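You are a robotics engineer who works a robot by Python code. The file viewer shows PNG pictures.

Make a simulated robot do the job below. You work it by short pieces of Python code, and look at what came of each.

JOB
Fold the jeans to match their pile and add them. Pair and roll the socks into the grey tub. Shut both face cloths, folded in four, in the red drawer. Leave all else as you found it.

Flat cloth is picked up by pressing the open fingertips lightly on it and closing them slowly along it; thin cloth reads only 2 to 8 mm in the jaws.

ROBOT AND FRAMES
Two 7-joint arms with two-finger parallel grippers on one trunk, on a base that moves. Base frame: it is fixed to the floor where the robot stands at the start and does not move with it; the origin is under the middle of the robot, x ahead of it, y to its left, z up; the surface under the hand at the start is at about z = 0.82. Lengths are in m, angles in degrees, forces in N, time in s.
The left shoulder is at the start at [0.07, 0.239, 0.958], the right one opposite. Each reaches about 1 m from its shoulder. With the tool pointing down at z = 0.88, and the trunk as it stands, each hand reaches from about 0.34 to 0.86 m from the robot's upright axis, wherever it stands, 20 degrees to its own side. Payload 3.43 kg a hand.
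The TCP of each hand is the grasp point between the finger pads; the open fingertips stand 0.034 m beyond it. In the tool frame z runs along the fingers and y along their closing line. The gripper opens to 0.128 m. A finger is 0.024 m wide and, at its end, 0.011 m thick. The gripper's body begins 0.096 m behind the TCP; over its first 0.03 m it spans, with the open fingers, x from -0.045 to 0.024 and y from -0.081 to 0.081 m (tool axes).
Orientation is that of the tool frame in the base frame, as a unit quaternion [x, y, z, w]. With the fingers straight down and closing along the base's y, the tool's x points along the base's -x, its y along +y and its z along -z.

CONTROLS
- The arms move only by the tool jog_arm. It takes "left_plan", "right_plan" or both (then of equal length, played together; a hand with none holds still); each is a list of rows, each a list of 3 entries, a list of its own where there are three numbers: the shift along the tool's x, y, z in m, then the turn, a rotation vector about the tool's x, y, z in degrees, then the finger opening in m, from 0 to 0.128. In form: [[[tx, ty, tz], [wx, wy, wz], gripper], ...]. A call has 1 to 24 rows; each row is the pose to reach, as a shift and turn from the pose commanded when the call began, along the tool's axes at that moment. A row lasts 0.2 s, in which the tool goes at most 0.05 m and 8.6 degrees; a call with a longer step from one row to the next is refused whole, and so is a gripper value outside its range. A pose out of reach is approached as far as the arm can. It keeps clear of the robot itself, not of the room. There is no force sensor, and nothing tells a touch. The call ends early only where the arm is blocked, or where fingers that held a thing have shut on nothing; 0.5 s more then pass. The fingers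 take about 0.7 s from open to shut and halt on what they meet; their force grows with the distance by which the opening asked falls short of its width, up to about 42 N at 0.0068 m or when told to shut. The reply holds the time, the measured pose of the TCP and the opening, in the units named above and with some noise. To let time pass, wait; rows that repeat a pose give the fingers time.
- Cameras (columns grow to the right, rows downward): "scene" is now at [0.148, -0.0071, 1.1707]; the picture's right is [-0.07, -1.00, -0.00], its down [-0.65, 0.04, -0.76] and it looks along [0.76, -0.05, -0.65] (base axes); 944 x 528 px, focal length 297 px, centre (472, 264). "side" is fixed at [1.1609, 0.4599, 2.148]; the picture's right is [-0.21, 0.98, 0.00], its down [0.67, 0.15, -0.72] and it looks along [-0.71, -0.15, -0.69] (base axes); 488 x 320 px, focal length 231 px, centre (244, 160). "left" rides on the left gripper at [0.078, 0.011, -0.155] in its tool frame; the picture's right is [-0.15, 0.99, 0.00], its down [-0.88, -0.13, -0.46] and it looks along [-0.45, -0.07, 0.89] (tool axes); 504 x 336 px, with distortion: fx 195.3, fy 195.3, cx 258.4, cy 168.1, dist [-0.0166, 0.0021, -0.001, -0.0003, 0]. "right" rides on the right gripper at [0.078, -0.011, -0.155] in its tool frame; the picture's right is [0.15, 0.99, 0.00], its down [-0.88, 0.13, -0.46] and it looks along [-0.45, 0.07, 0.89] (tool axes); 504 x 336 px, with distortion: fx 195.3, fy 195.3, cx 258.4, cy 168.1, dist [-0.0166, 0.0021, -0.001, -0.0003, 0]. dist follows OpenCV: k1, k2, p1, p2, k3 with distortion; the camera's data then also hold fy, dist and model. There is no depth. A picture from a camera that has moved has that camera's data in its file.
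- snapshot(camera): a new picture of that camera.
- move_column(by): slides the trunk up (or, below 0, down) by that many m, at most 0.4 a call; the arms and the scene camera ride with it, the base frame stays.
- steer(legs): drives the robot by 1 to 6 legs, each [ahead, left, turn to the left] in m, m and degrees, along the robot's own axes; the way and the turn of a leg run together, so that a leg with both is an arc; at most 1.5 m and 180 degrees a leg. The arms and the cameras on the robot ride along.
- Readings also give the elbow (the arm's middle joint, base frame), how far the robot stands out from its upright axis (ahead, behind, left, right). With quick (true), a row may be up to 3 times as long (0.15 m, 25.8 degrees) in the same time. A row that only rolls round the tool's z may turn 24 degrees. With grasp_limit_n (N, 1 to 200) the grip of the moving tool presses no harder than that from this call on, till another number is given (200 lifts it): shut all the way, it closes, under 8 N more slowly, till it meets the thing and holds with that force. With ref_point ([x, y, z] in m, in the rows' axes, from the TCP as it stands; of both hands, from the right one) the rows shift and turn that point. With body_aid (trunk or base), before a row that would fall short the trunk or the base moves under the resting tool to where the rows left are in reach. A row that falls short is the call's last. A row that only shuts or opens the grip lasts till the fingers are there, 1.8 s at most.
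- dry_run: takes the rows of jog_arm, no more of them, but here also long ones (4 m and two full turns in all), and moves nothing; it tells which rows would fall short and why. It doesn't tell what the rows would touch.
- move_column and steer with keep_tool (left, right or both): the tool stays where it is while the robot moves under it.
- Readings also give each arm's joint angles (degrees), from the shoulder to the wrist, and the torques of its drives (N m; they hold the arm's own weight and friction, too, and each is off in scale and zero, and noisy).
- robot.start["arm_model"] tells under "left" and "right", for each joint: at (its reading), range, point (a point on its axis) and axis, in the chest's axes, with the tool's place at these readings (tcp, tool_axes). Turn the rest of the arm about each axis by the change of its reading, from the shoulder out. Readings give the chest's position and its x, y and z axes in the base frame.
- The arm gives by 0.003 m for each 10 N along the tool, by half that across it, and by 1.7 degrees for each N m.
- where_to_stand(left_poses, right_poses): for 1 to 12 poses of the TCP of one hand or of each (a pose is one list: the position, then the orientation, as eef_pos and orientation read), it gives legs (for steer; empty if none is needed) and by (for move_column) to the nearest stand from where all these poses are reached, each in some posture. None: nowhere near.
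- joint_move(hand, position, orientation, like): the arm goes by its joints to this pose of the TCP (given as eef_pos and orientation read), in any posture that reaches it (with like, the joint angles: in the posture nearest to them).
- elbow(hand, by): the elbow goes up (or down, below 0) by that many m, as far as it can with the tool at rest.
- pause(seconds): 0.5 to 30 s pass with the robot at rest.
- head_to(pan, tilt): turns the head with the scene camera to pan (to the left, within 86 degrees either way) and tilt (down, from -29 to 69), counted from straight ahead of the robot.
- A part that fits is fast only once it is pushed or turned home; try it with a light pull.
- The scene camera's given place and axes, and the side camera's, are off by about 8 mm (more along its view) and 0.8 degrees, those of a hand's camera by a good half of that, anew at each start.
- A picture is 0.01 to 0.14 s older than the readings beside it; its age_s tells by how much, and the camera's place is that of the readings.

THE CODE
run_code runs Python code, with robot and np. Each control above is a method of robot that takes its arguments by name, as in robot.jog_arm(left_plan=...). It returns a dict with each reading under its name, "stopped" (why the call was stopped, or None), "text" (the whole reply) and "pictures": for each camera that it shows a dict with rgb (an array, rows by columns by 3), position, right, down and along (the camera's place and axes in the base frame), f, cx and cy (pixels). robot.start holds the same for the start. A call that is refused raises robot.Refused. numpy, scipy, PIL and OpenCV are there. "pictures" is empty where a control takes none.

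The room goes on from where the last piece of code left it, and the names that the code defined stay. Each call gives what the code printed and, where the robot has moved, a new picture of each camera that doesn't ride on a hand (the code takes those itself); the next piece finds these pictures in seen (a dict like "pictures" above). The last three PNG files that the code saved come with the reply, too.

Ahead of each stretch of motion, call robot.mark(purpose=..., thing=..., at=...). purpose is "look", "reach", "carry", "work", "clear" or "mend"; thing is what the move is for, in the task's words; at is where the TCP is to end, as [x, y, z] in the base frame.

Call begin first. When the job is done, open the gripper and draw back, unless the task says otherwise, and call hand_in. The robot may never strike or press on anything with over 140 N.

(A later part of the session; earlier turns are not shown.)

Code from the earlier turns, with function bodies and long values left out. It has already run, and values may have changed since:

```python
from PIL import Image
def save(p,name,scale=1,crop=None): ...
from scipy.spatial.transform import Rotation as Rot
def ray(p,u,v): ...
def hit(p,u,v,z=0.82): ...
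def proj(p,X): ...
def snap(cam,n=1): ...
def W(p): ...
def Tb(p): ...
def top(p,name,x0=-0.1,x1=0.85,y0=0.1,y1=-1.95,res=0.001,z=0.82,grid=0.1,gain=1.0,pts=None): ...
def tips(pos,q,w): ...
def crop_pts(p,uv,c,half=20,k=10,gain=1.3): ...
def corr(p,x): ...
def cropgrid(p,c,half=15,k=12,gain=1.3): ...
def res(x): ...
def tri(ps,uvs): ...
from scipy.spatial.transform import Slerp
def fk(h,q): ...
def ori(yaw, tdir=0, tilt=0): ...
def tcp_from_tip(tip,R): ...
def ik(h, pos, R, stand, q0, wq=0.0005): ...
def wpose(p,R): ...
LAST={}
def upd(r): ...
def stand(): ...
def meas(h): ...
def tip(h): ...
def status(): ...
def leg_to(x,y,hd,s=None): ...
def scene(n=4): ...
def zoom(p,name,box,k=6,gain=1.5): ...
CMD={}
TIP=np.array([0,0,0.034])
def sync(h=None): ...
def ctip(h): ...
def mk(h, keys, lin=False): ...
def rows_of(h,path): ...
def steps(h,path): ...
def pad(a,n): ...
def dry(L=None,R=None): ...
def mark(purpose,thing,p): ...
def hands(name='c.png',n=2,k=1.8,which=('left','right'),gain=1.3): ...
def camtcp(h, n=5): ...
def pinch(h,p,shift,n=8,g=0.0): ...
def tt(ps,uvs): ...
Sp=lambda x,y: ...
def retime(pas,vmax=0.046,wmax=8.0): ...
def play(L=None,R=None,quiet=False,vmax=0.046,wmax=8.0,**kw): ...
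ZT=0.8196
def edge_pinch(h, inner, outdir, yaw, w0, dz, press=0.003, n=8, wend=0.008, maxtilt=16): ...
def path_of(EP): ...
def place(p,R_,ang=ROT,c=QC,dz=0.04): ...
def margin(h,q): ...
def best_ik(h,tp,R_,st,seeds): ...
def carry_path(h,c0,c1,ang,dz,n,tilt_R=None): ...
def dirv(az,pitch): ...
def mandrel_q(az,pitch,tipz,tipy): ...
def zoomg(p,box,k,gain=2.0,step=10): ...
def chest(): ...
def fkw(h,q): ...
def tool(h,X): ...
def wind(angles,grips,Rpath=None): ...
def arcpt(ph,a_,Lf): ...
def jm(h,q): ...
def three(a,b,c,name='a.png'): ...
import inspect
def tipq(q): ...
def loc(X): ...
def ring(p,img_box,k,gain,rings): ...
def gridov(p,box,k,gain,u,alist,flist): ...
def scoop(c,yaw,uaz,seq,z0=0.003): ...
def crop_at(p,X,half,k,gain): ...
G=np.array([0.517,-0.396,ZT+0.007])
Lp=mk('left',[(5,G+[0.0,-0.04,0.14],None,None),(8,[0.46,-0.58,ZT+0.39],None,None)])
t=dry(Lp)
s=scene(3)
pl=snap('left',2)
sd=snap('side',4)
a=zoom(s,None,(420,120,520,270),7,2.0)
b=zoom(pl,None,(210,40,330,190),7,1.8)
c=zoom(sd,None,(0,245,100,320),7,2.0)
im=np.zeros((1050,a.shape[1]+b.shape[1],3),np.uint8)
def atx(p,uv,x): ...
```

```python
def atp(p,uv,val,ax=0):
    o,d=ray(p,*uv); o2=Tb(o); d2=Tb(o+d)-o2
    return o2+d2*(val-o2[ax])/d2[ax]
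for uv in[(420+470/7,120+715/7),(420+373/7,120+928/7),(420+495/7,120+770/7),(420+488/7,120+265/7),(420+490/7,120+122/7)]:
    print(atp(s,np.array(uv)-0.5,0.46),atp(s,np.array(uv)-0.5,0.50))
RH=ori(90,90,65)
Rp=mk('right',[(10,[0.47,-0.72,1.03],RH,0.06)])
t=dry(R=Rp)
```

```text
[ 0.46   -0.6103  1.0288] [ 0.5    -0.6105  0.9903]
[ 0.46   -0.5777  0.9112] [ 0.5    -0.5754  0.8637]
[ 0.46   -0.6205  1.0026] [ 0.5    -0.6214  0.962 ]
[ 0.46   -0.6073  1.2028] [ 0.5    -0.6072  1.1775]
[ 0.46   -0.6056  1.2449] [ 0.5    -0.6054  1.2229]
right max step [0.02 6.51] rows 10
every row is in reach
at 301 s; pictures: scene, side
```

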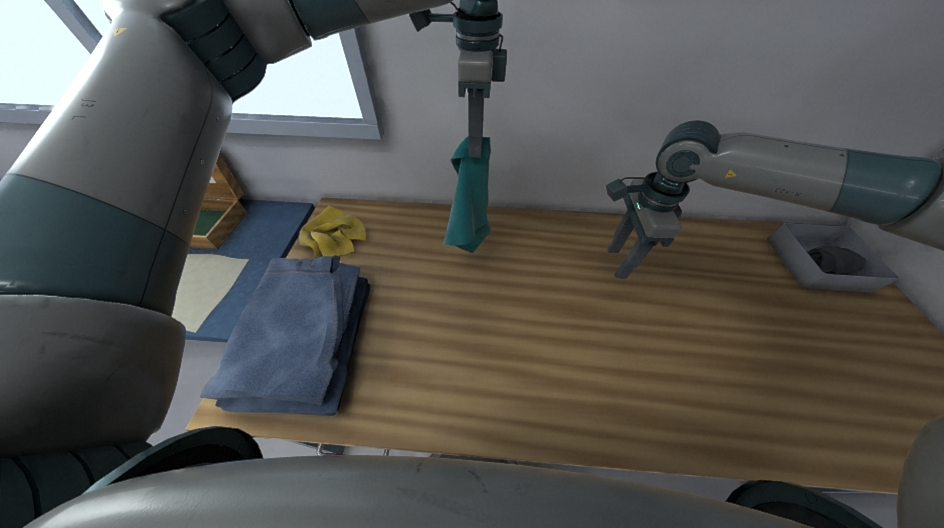

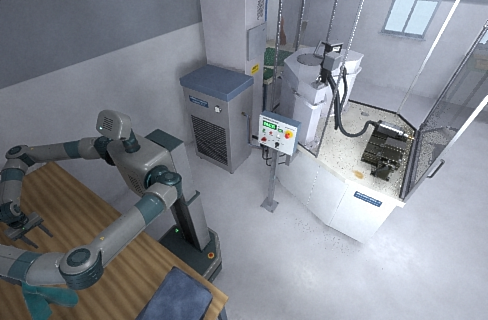

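```python
RH=ori(90,90,72)
Rp=mk('right',[(10,[0.46,-0.70,1.045],RH,0.06)])
t=dry(R=Rp)
if 'every row' in t:
    mark('reach','teal face cloth',[0.46,-0.58,1.04])
    play(R=Rp)
    s=scene(3); pr=snap('right',3)
    zoom(pr,'e.png',(130,0,380,250),4,1.6); zoom(s,'f.png',(420,120,540,270),7,2.0)
```

```text
right max step [0.021 7.21 ] rows 10
every row is in reach
t 304.3 stopped None stand [-0.191 -0.618 -0.4    1.337] head [5.0, 52.1]
left tip [ 0.4605 -0.5801  1.2102] z [ 0.  0. -1.] x [-0.  1.  0.] w 0.0051 q [103.1, 17.1, -88.0, 81.9, 101.4, -97.3, -23.7] elbow [ 0.29 -0.29  1.43]
right tip [ 0.4604 -0.7019  1.0443] z [ 0.    0.95 -0.31] x [0.   0.31 0.95] w 0.0597 q [57.0, 42.6, -66.9, 82.6, -42.9, 55.1, -81.7] elbow [ 0.16 -1.13  1.16]
right tip-cmd [ 0.0004 -0.0019 -0.0007] deg 0.25 tq [21.67, 6.32, 8.4, 3.07, 0.51, -0.21, 0.05]
at 305 s; pictures: scene, side, e.png, f.png
```

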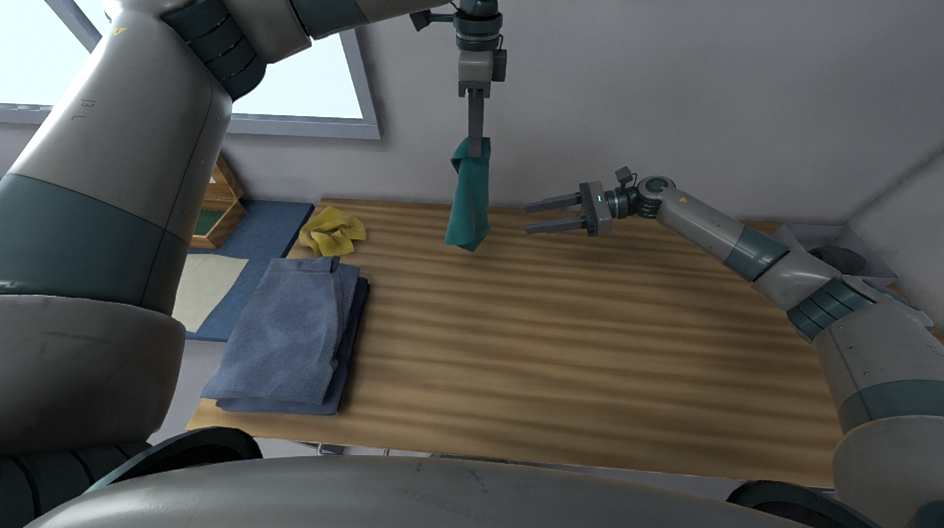

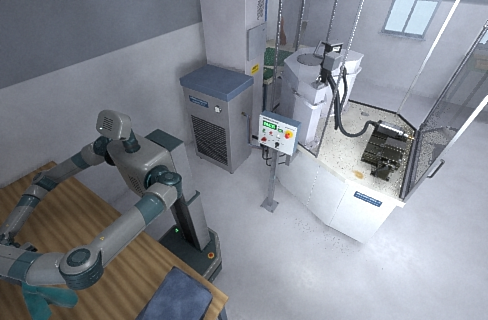

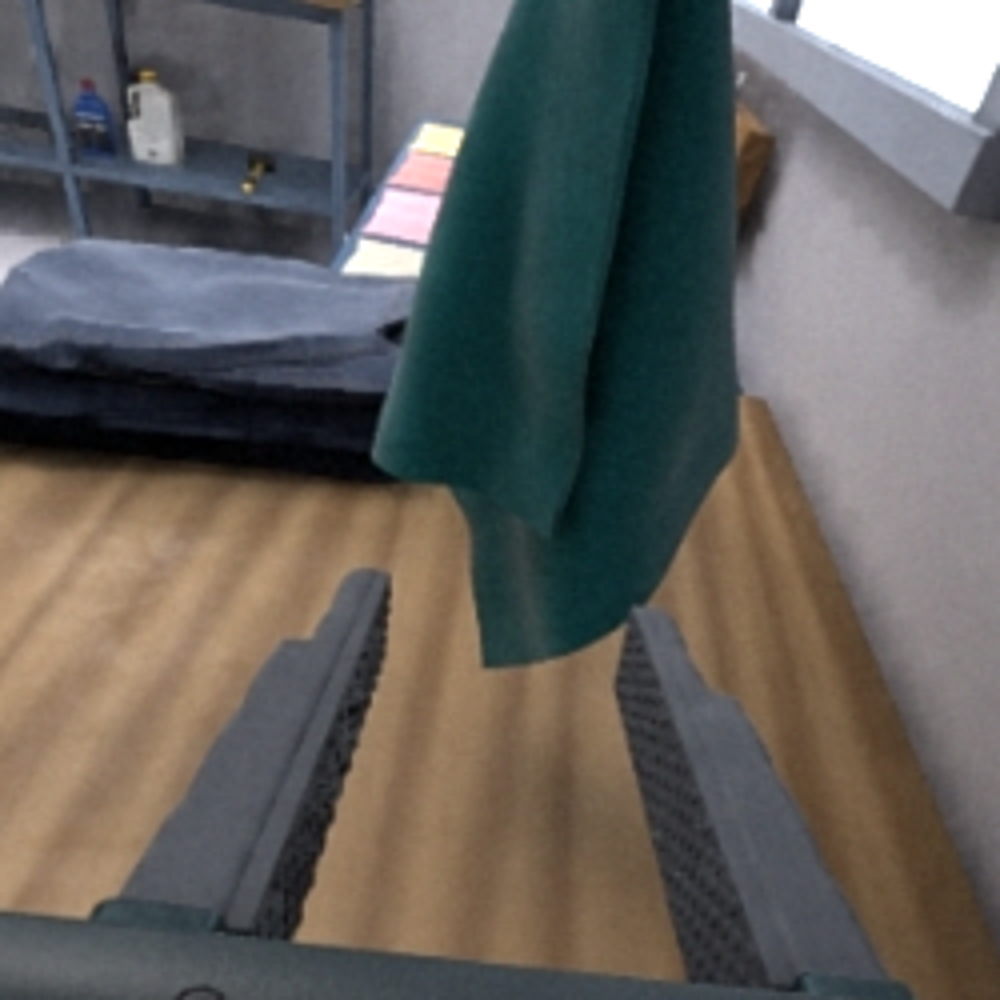

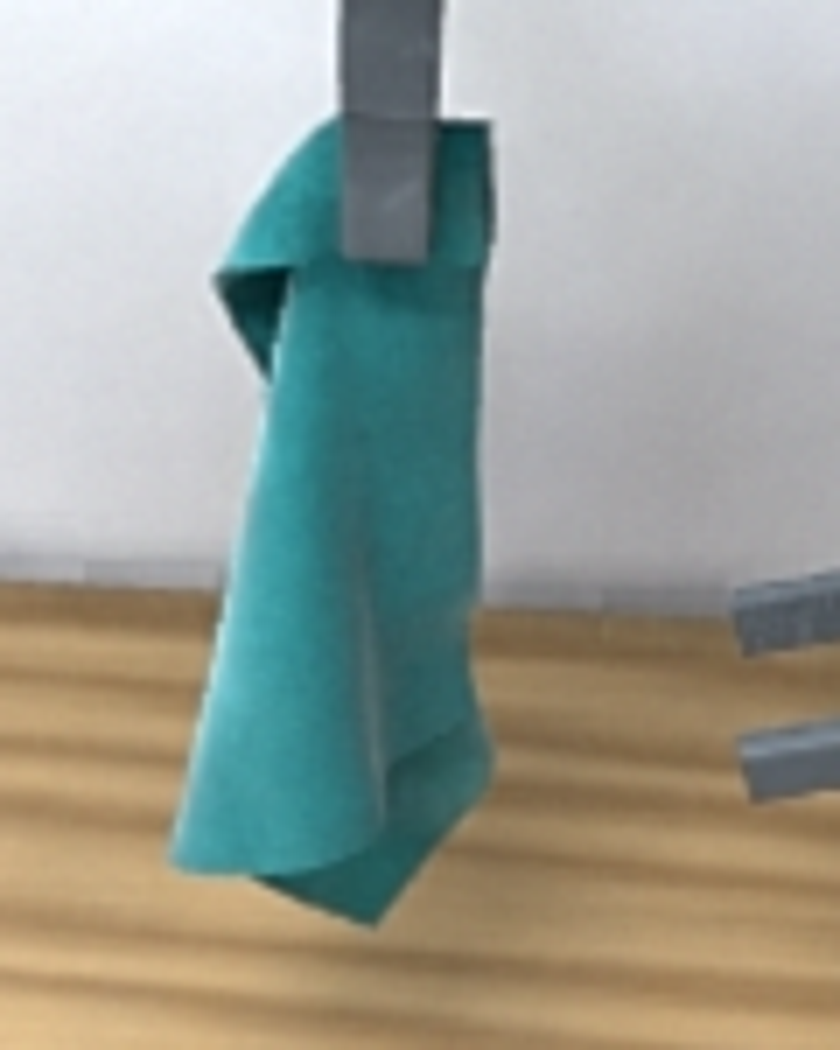

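```python
B=tt([s,pr],[(420+470/7-.5,120+715/7-.5),(267.8,134.5)])
tt([s,pr],[(420+495/7-.5,120+770/7-.5),(267.8,134.5)])
Cc=tt([s,pr],[(420+375/7-.5,120+928/7-.5),(250.8,166.5)])
tt([s,pr],[(420+495/7-.5,120+770/7-.5),(314,109.5)])
tt([s,pr],[(420+170/7-.5,120+862/7-.5),(130+372/4-.5,458/4-.5)])
tt([s,pr],[(420+385/7-.5,120+800/7-.5),(130+450/4-.5,485/4-.5)])
for uv in[(130+583/4,400/4),(130+600/4,300/4),(130+630/4,150/4),(130+657/4,1)]:
    print(atp(pr,uv,-0.608,1))
```

```text
[ 0.477  -0.6115  1.0089] [0.003, 0.003]
[ 0.4697 -0.6176  1.0033] [0.0078, 0.0078]
[ 0.4605 -0.58    0.9066] [0.0033, 0.0033]
[ 0.4986 -0.616   1.0259] [0.044, 0.044]
[ 0.4018 -0.5173  0.9879] [0.0159, 0.0159]
[ 0.4347 -0.5835  1.0079] [0.0022, 0.0022]
[ 0.4767 -0.608   1.06  ]
[ 0.4754 -0.608   1.0921]
[ 0.4752 -0.608   1.1314]
[ 0.4744 -0.608   1.162 ]
at 305 s; pictures: none, as the robot has not moved
```

```python
RH=ori(115,115,72); d=RH.apply([0,0,1])
GB=np.array([0.461,-0.589,1.023])
Rp=mk('right',[(4,GB-0.05*d,RH,0.046),(3,GB,None,0.044)])
t=dry(R=Rp)
if 'every row' in t:
    mark('reach','teal face cloth',GB)
    play(R=Rp,quiet=True)
    pr=snap('right',1); s=scene(1)
    zoom(pr,'e.png',(130,0,380,250),4,1.8); zoom(s,'f.png',(420,120,540,270),7,2.0)
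```

```text
right max step [0.023 6.25 ] rows 7
every row is in reach
at 307 s; pictures: scene, side, e.png, f.png
```

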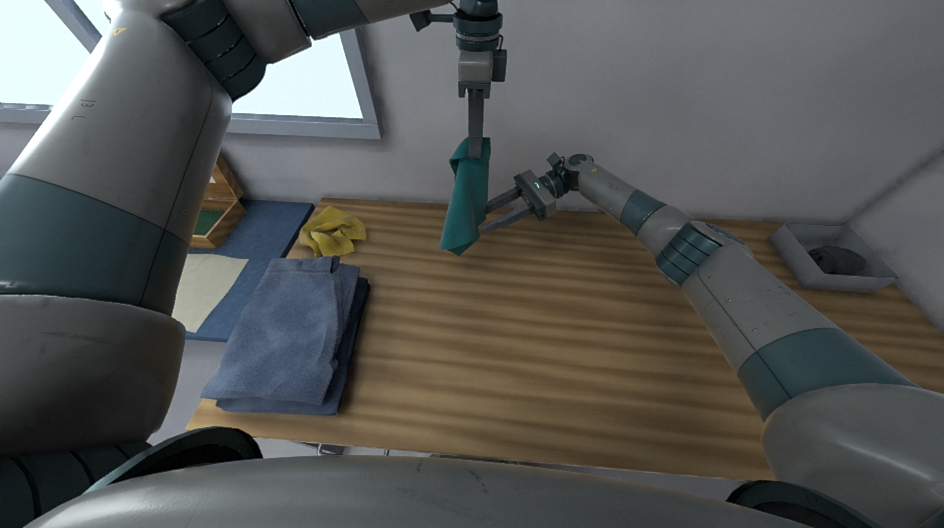

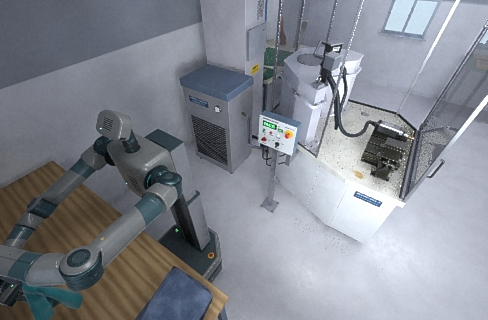

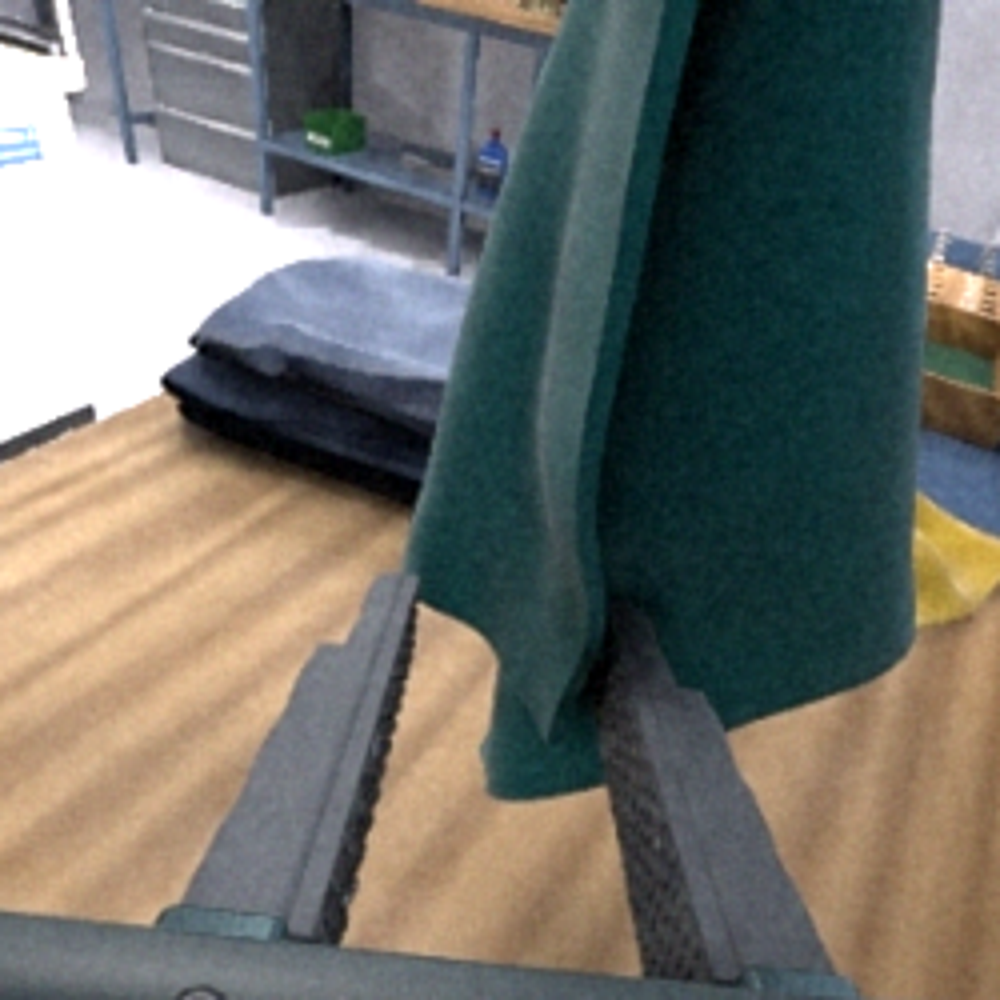

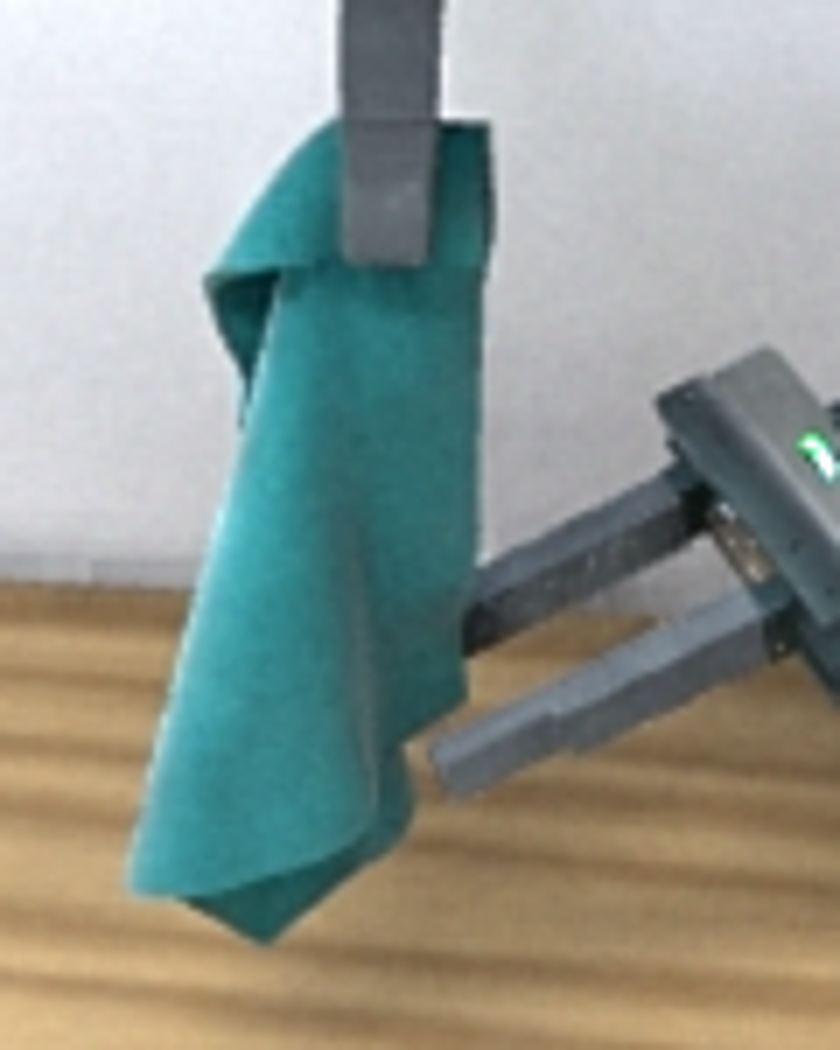

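```python
uc=np.array([np.cos(np.radians(25)),np.sin(np.radians(25)),0])
Rp=mk('right',[(4,GB+[0,0,0.004]+0.004*uc,None,0.0),(1,None,None,0.0)],lin=True)
play(R=Rp)
pr=snap('right',1); s=scene(1)
zoom(pr,'e.png',(130,0,380,250),4,1.8); zoom(s,'f.png',(420,120,540,270),7,2.0)
```

```text
t 310.9 stopped None stand [-0.191 -0.618 -0.4    1.337] head [5.0, 52.1]
left tip [ 0.4604 -0.5793  1.2098] z [ 0.  0. -1.] x [-0.  1.  0.] w 0.0051 q [103.1, 17.1, -88.0, 82.0, 101.4, -97.3, -23.6] elbow [ 0.29 -0.29  1.43]
right tip [ 0.4643 -0.5881  1.027 ] z [-0.4   0.86 -0.31] x [-0.13  0.28  0.95] w 0.0035 q [64.8, 16.9, -69.8, 48.8, -43.6, 83.9, -95.8] elbow [ 0.26 -0.96  1.17]
right tip-cmd [-0.0003 -0.0008  0.    ] deg 0.25 tq [26.03, 0.78, 6.52, 3.47, 0.69, 0.03, -0.06]
at 311 s; pictures: scene, side, e.png, f.png
```

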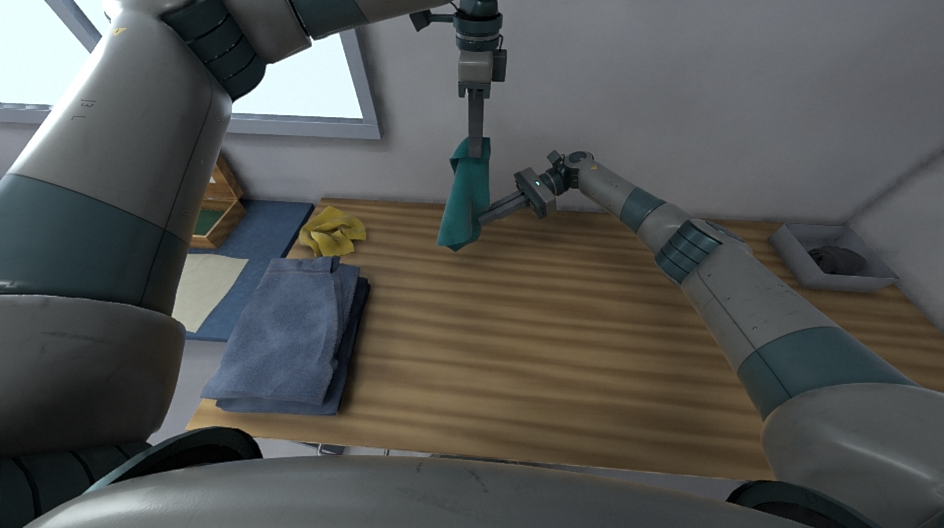

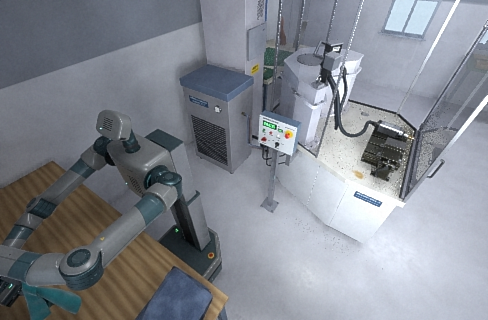

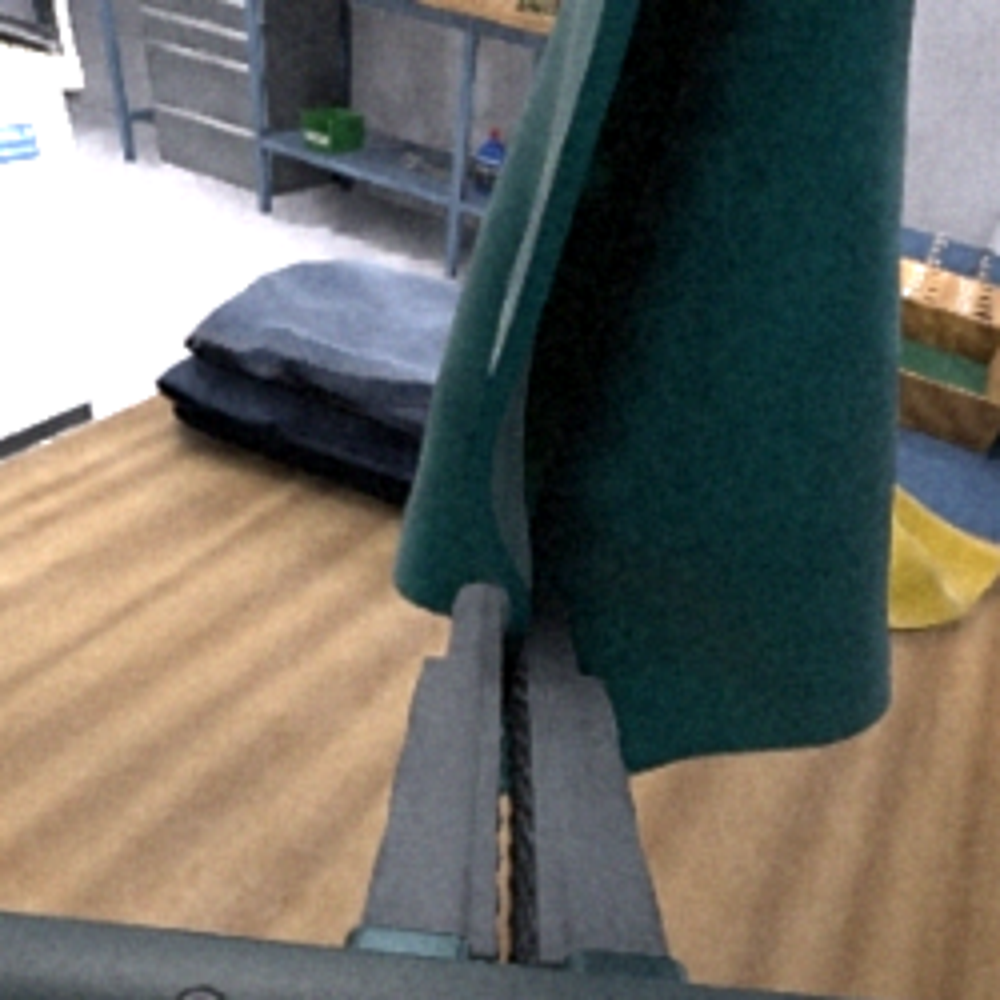

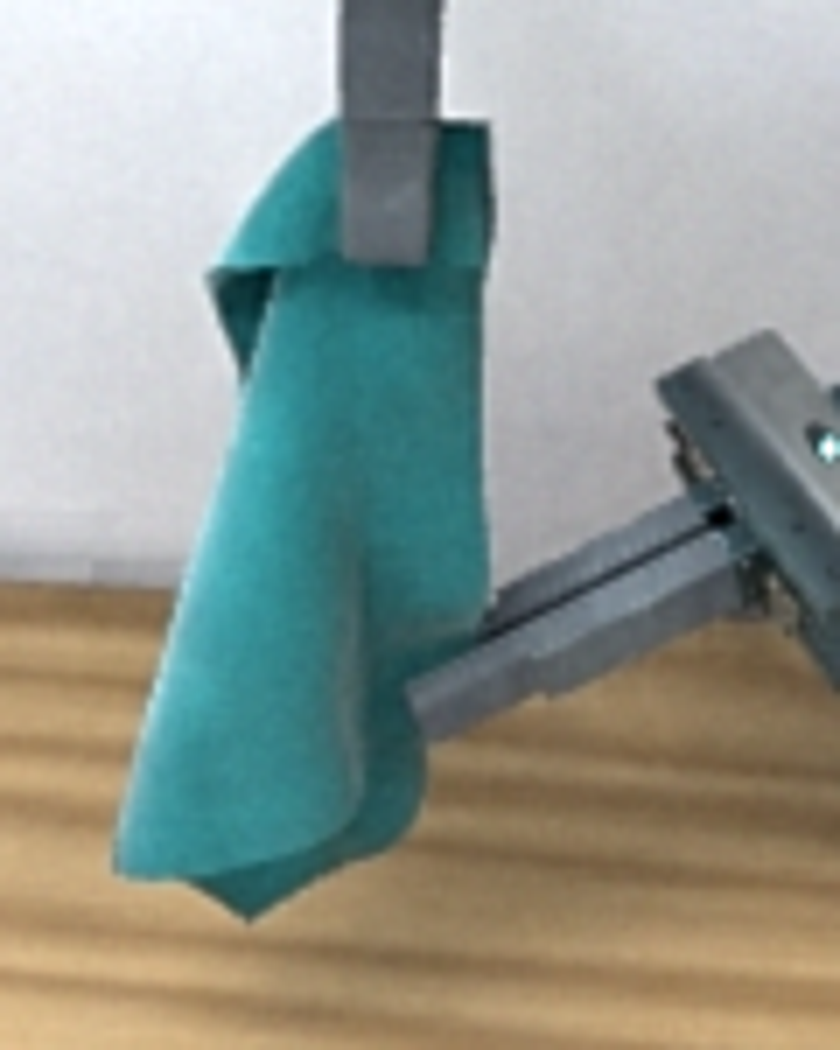

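```python
tl=ctip('left'); tr=ctip('right'); RL0=CMD['left'][1]; RR0=CMD['right'][1]
TL1=np.array([0.40,-0.68,ZT+0.33]); RL1=ori(90,-90,45); RR1=ori(90,90,5)
Lp=[];Rp=[]; n=12
v0=tr-tl; a0=np.arctan2(-v0[1],-v0[2])
for s_ in np.linspace(0,1,n+1)[1:]:
    e=s_*s_*(3-2*s_)*0.6+0.4*s_
    a=a0+(np.radians(88)-a0)*e; r_=0.183-0.012*np.sin(np.pi*min(1,e*1.0))-0.004*e
    c=tl+(TL1-tl)*e; p2=c+r_*np.array([0,-np.sin(a),-np.cos(a)])
    Rl=Slerp([0,1],Rot.concatenate([RL0,RL1]))(e); Rr=Slerp([0,1],Rot.concatenate([RR0,RR1]))(e)
    Lp.append((c-Rl.apply(TIP),Rl,0.0)); Rp.append((p2-Rr.apply(TIP),Rr,0.0))
t=dry(Lp,Rp)
if 'every row' in t:
    mark('work','spread the teal face cloth',TL1)
    play(Lp,Rp)
    for i in range(3): scene(1)
    s=scene(2); ps=hands('e.png',1,1.8,gain=1.4); zoom(s,'f.png',(440,100,720,340),4,1.6)
```

```text
left max step [0.013 4.844] rows 12
right max step [0.033 7.642] rows 12
every row is in reach
t 315.5 stopped None stand [-0.191 -0.618 -0.4    1.338] head [5.0, 52.1]
left tip [ 0.4008 -0.6799  1.1497] z [ 0.   -0.71 -0.71] x [ 0.    0.71 -0.71] w 0.0051 q [80.9, 31.7, -76.3, 104.5, 99.5, -57.8, -21.3] elbow [ 0.26 -0.18  1.29]
right tip [ 0.3999 -0.859   1.1427] z [-0.    0.09 -1.  ] x [0.   1.   0.09] w 0.0035 q [99.8, 46.7, -91.9, 104.9, -79.5, 88.9, -31.9] elbow [ 0.19 -1.15  1.39]
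left tip-cmd [0.0008 0.0001 0.0001] deg 0.05 tq [24.68, 0.74, 11.7, 0.27, 0.18, 0.79, 0.08]
right tip-cmd [-0.0001 -0.0001 -0.0006] deg 0.32 tq [21.01, -2.55, 9.02, -1.25, -0.06, 0.0, 0.05]
at 317 s; pictures: scene, side, e.png, f.png
```

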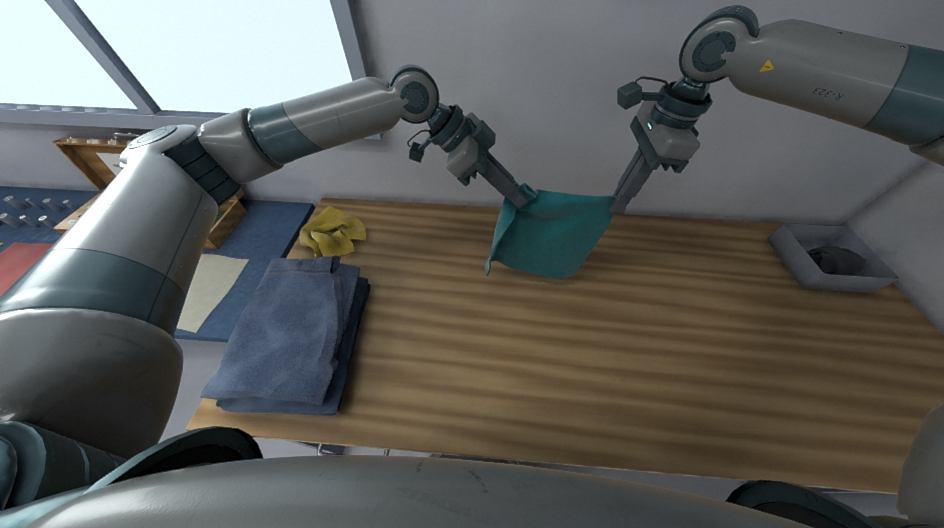

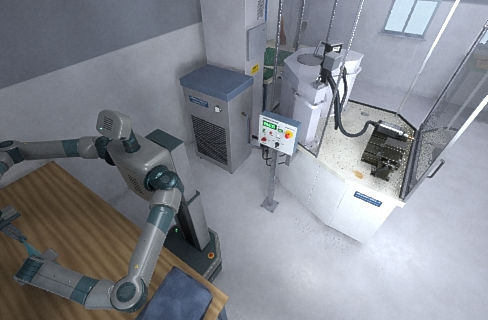

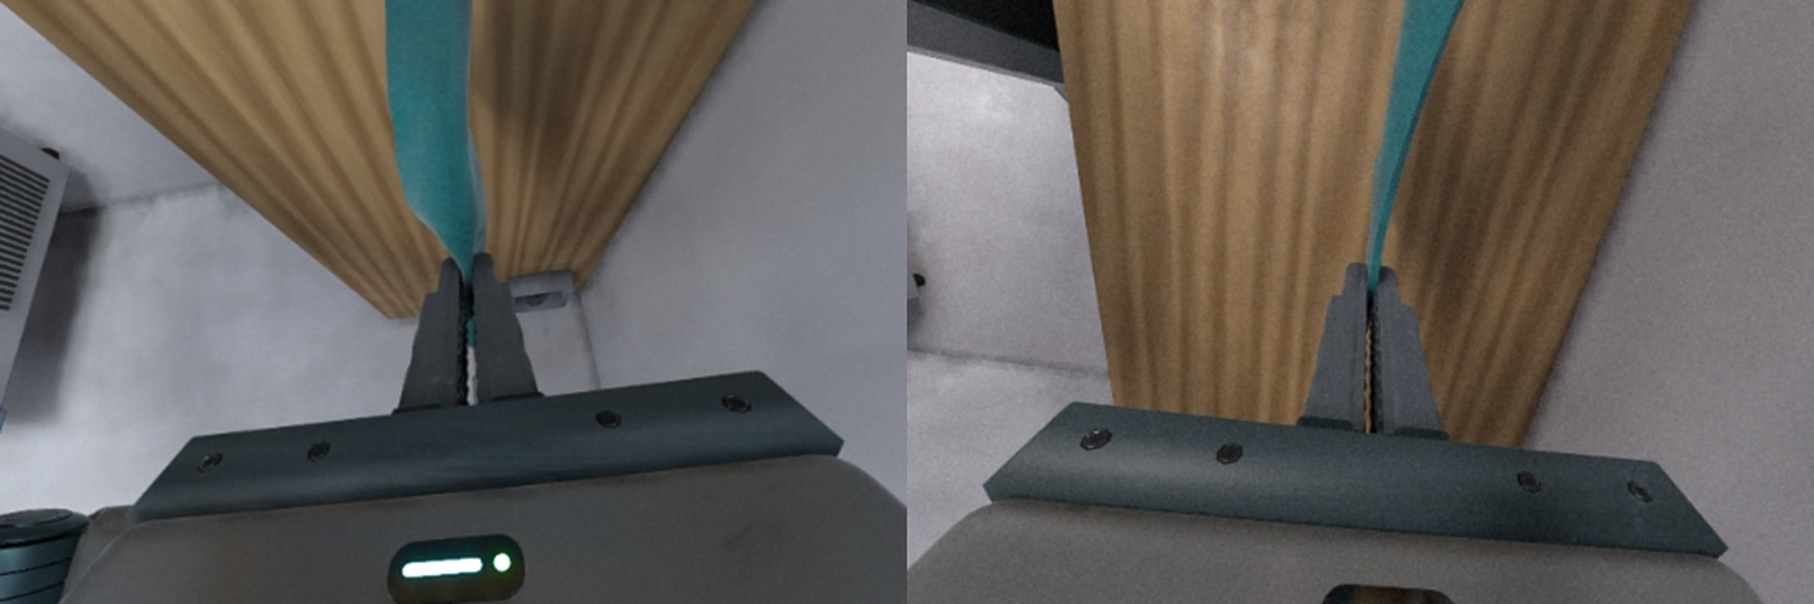

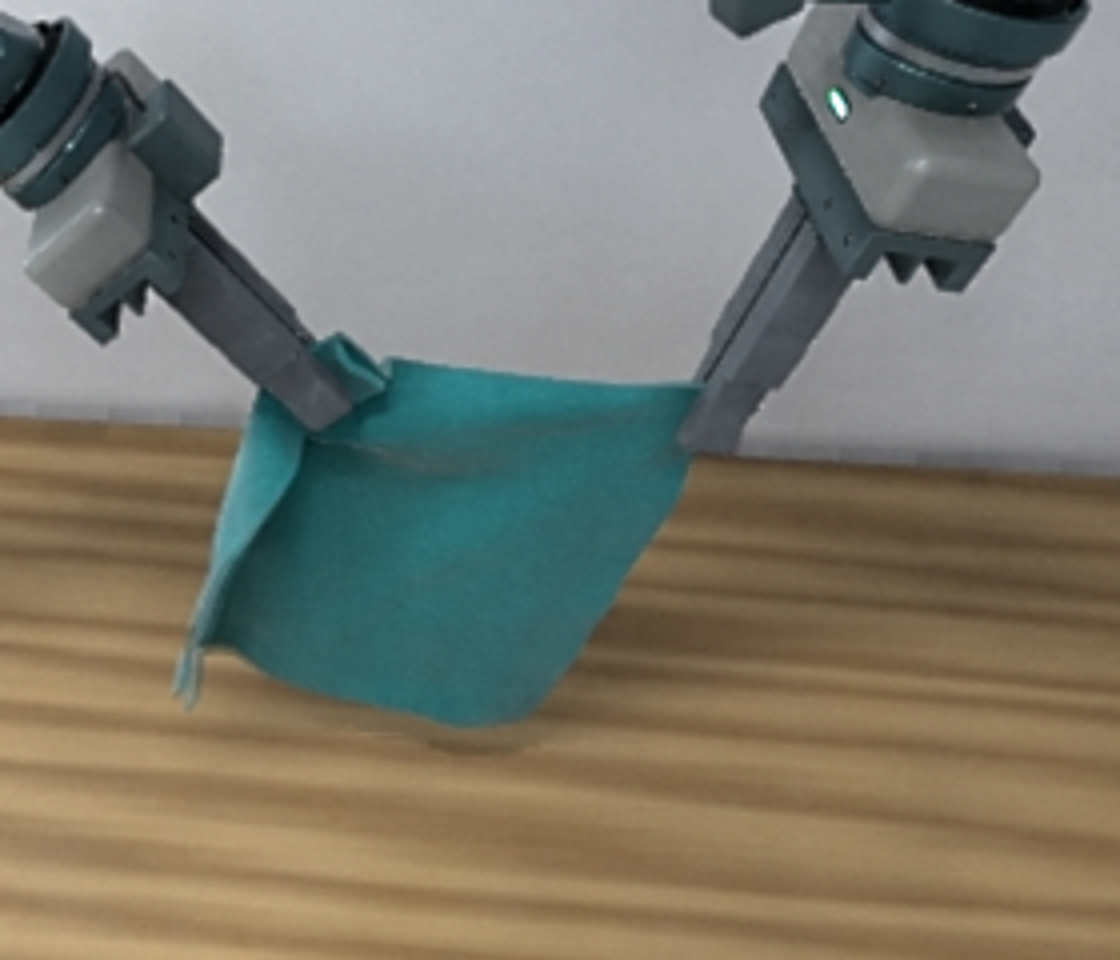

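```python
def layk(y,dz,R_): return [(5,[0.265,y,ZT+0.265+dz],R_,None),(2,[0.28,y,ZT+0.215+dz],None,None),(4,[0.405,y,ZT+0.10+dz],None,None),(3,[0.495,y,ZT+0.03+dz],None,None),(2,[0.53,y,ZT+0.012+dz],None,None)]
Lp=mk('left',layk(-0.69,0.005,ori(90,-90,40))); Rp=mk('right',layk(-0.872,0.0,ori(90,90,0)))
t=dry(Lp,Rp)
if 'every row' in t:
    mark('work','spread the teal face cloth',[0.53,-0.69,ZT+0.017])
    play(Lp,Rp)
    s=scene(3); ps=hands('e.png',2,1.8,gain=1.4); top(s,'f.png',0.18,0.62,-0.54,-0.98,0.0005,ZT+0.003,0.05,1.6)
```

```text
left max step [0.048 1.   ] rows 16
right max step [0.048 1.   ] rows 16
every row is in reach
t 324.0 stopped None stand [-0.191 -0.618 -0.4    1.338] head [5.0, 52.1]
left tip [ 0.5306 -0.69    0.8371] z [-0.   -0.65 -0.76] x [-0.    0.76 -0.65] w 0.0051 q [61.8, 11.4, -79.8, 50.8, 103.3, -53.7, -66.6] elbow [ 0.26 -0.33  1.14]
right tip [ 0.5288 -0.8715  0.8312] z [-0.  0. -1.] x [-0.  1.  0.] w 0.0035 q [74.6, 27.9, -99.5, 63.1, -95.1, 69.1, -53.3] elbow [ 0.26 -1.03  1.23]
left tip-cmd [0.0006 0.     0.0005] deg 0.24 tq [27.29, 1.2, 7.64, 2.28, 0.02, 0.33, 0.06]
right tip-cmd [-0.0012  0.0005 -0.0004] deg 0.3 tq [25.89, 3.2, 6.89, 0.15, -0.31, -0.01, 0.04]
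at 324 s; pictures: scene, side, e.png, f.png
```

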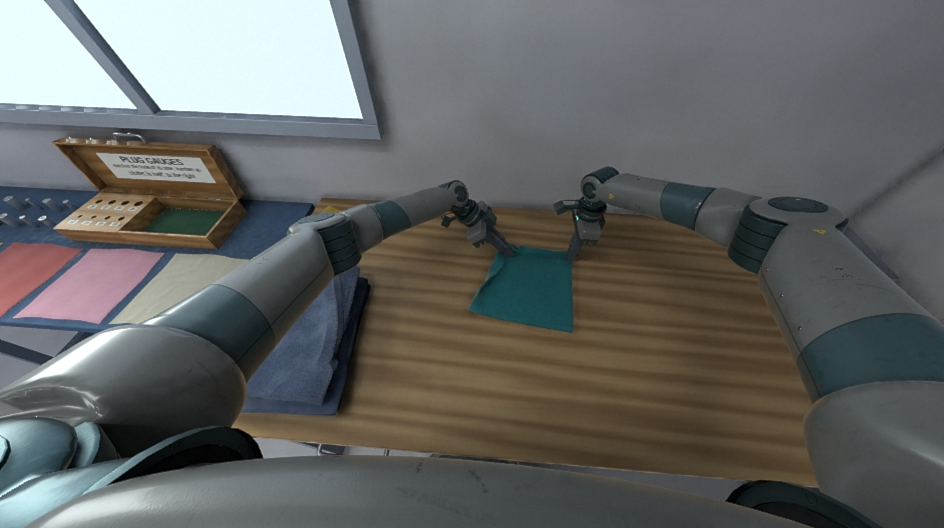

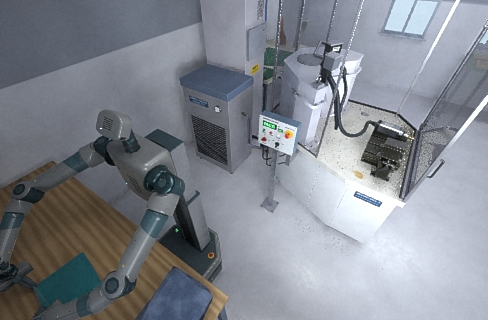

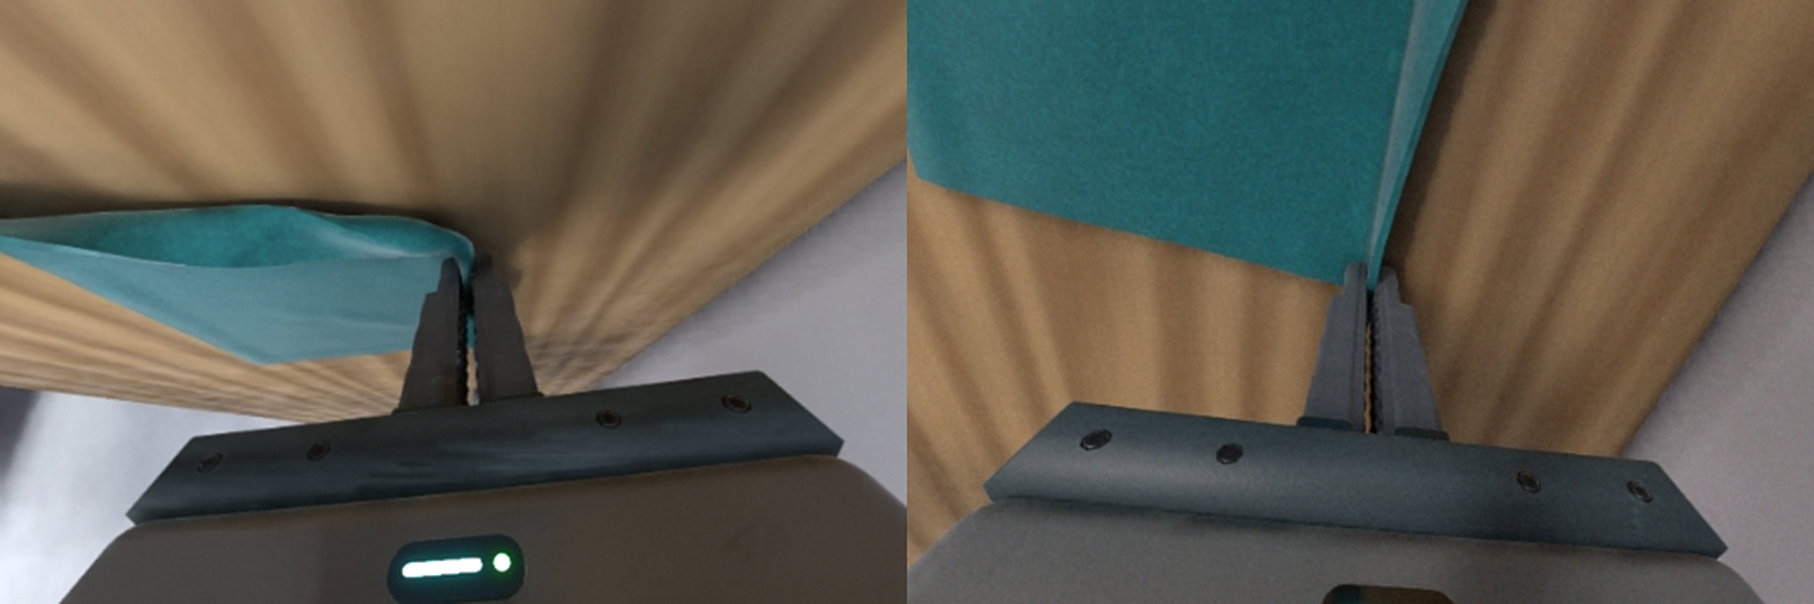

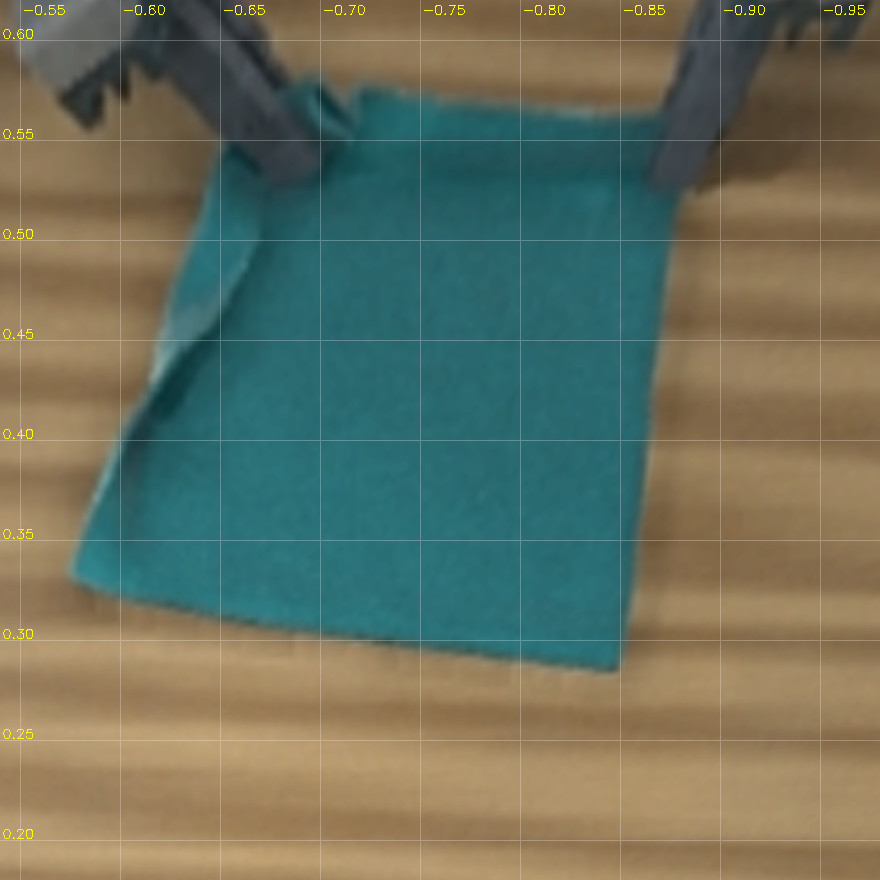

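```python
t0=ctip('left')
Lp=mk('left',[(2,t0+[0.004,0.004,0.004],None,0.028),(3,t0+[0.01,0.06,0.04],ori(90,-90,25),0.04),(4,[0.555,-0.615,ZT+0.085],ori(83),0.06)])
t=dry(Lp)
if 'every row' in t:
    mark('clear','teal face cloth',[0.555,-0.615,ZT+0.085])
    play(Lp)
    s=scene(3); pl=snap('left',3)
    a=top(s,None,0.24,0.66,-0.54,-0.94,0.0005,ZT+0.003,0.05,1.6); b=top(pl,None,0.24,0.66,-0.54,-0.94,0.0005,ZT+0.003,0.05,1.6); Image.fromarray(np.hstack([a,b])).save('f.png')
```

```text
left max step [0.028 6.487] rows 9
every row is in reach
t 327.2 stopped None stand [-0.191 -0.618 -0.4    1.338] head [5.0, 52.1]
left tip [ 0.555  -0.6148  0.905 ] z [ 0.  0. -1.] x [0.12 0.99 0.  ] w 0.0597 q [79.6, 2.5, -97.8, 48.4, 87.3, -76.7, -49.6] elbow [ 0.3  -0.4   1.26]
right tip [ 0.5292 -0.8721  0.8308] z [-0. -0. -1.] x [-0.  1. -0.] w 0.0035 q [74.5, 27.9, -99.5, 63.1, -95.2, 69.0, -53.2] elbow [ 0.25 -1.03  1.23]
left tip-cmd [-0.      0.0002  0.0004] deg 0.12 tq [29.84, -0.14, 7.62, -0.42, -0.17, -0.04, 0.13]
at 327 s; pictures: scene, side, f.png
```

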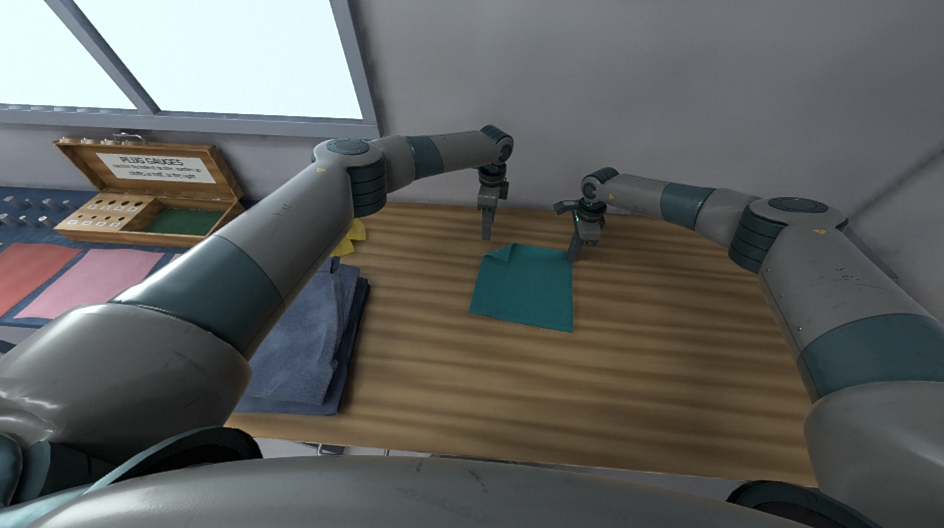

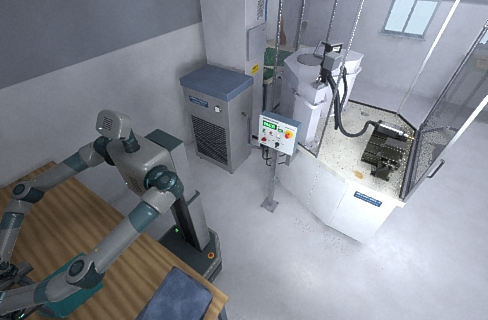

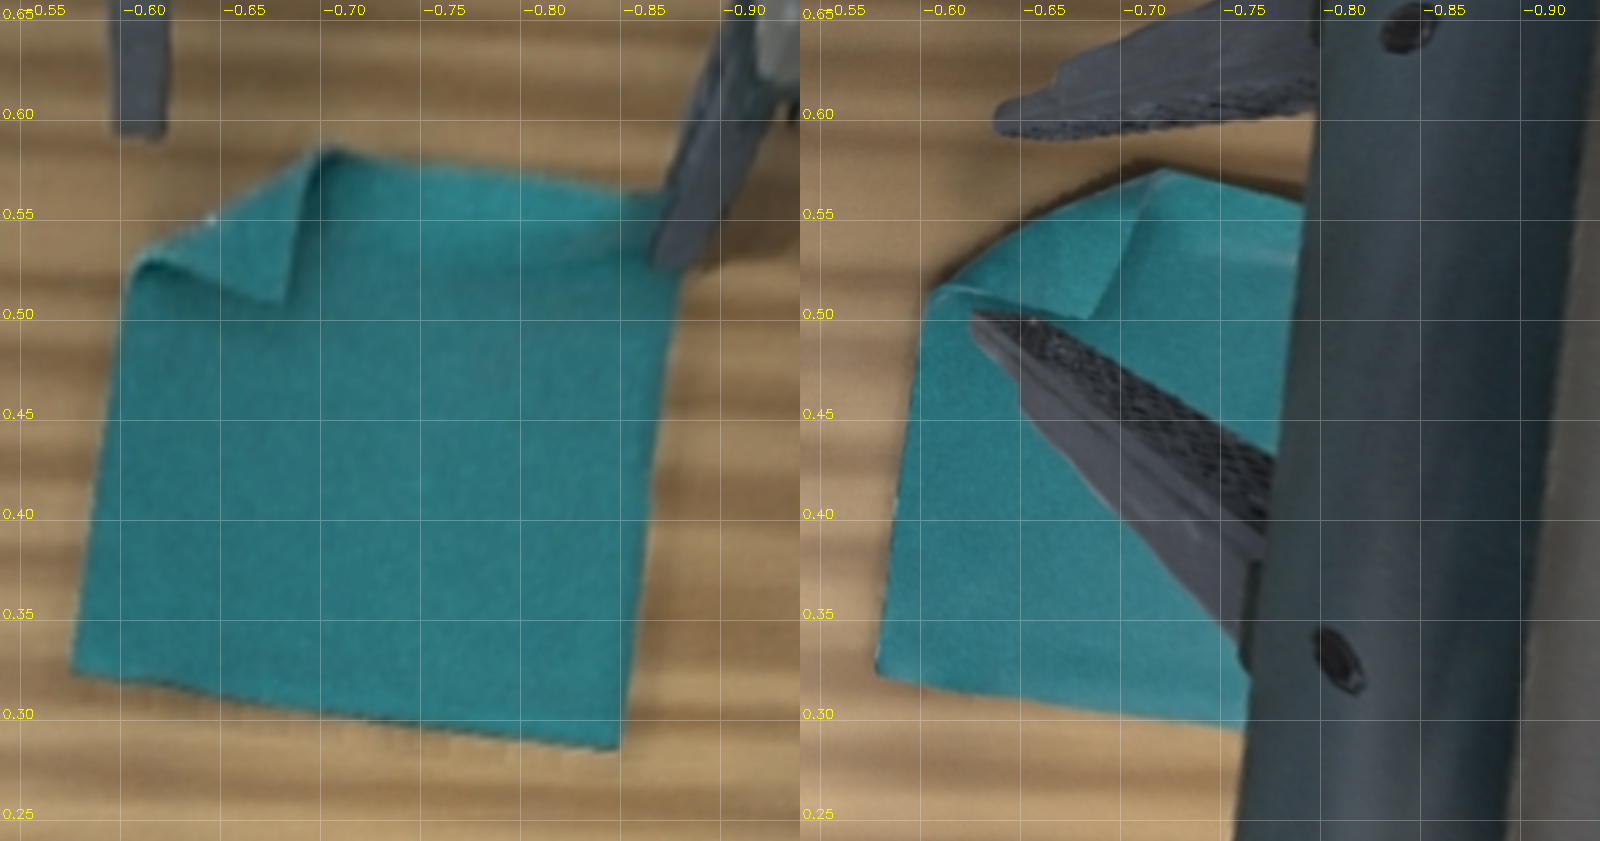

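```python
print(tt([s,pl],[tuple(proj(s,W(np.array([[0.508,-0.681,ZT+0.003]])))[0][0]),tuple(proj(pl,W(np.array([[0.500,-0.683,ZT+0.003]])))[0][0])]))
def lowtip(p,az,lean,w,zlow):
    # tip midpoint such that the lower finger's inner edge is over p and its lowest corner at zlow
    o=np.array([np.cos(np.radians(az)),np.sin(np.radians(az)),0]); c,s_=np.cos(np.radians(lean)),np.sin(np.radians(lean))
    return np.array([p[0],p[1],ZT+zlow+0.011*s_])+w/2*(o*c+np.array([0,0,s_]))
o=np.array([np.cos(np.radians(34)),np.sin(np.radians(34))]); tipA=np.array([0.500,-0.678])
R_=ori(124,34,20)
Lp=mk('left',[(5,lowtip(tipA-0.02*o,34,20,0.06,0.03),R_,0.06),(3,lowtip(tipA-0.018*o,34,20,0.06,0.0056),None,None),(4,lowtip(tipA+0.02*o,34,20,0.06,0.0056),None,None)])
t=dry(Lp)
if 'every row' in t:
    mark('reach','teal face cloth',lowtip(tipA+0.02*o,34,20,0.06,0.0056))
    play(Lp)
    s=scene(3); pl=snap('left',3); pr=snap('right',2)
    zoom(pl,'e.png',(140,60,380,240),5,1.6); zoom(s,'f.png',(450,200,570,300),8,1.8)
```

```text
[ 0.5021 -0.6798  0.8295] [0.0005, 0.0005]
[ 0.5021 -0.6798  0.8295]
left max step [0.027 9.086] rows 12
every row is in reach
t 330.5 stopped None stand [-0.191 -0.618 -0.4    1.337] head [5.0, 52.1]
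left tip [ 0.5399 -0.6504  0.8393] z [ 0.28  0.19 -0.94] x [-0.56  0.83  0.  ] w 0.0597 q [76.4, -3.2, -109.1, 57.5, 66.9, -71.4, 15.3] elbow [ 0.29 -0.44  1.23]
right tip [ 0.5291 -0.8724  0.8308] z [-0. -0. -1.] x [-0.  1. -0.] w 0.0035 q [74.6, 27.9, -99.5, 63.2, -95.2, 69.1, -53.2] elbow [ 0.25 -1.03  1.23]
left tip-cmd [-0.0001  0.0006  0.0001] deg 0.22 tq [28.03, -0.96, 8.59, -0.86, -0.47, -0.2, 0.08]
at 331 s; pictures: scene, side, e.png, f.png
```

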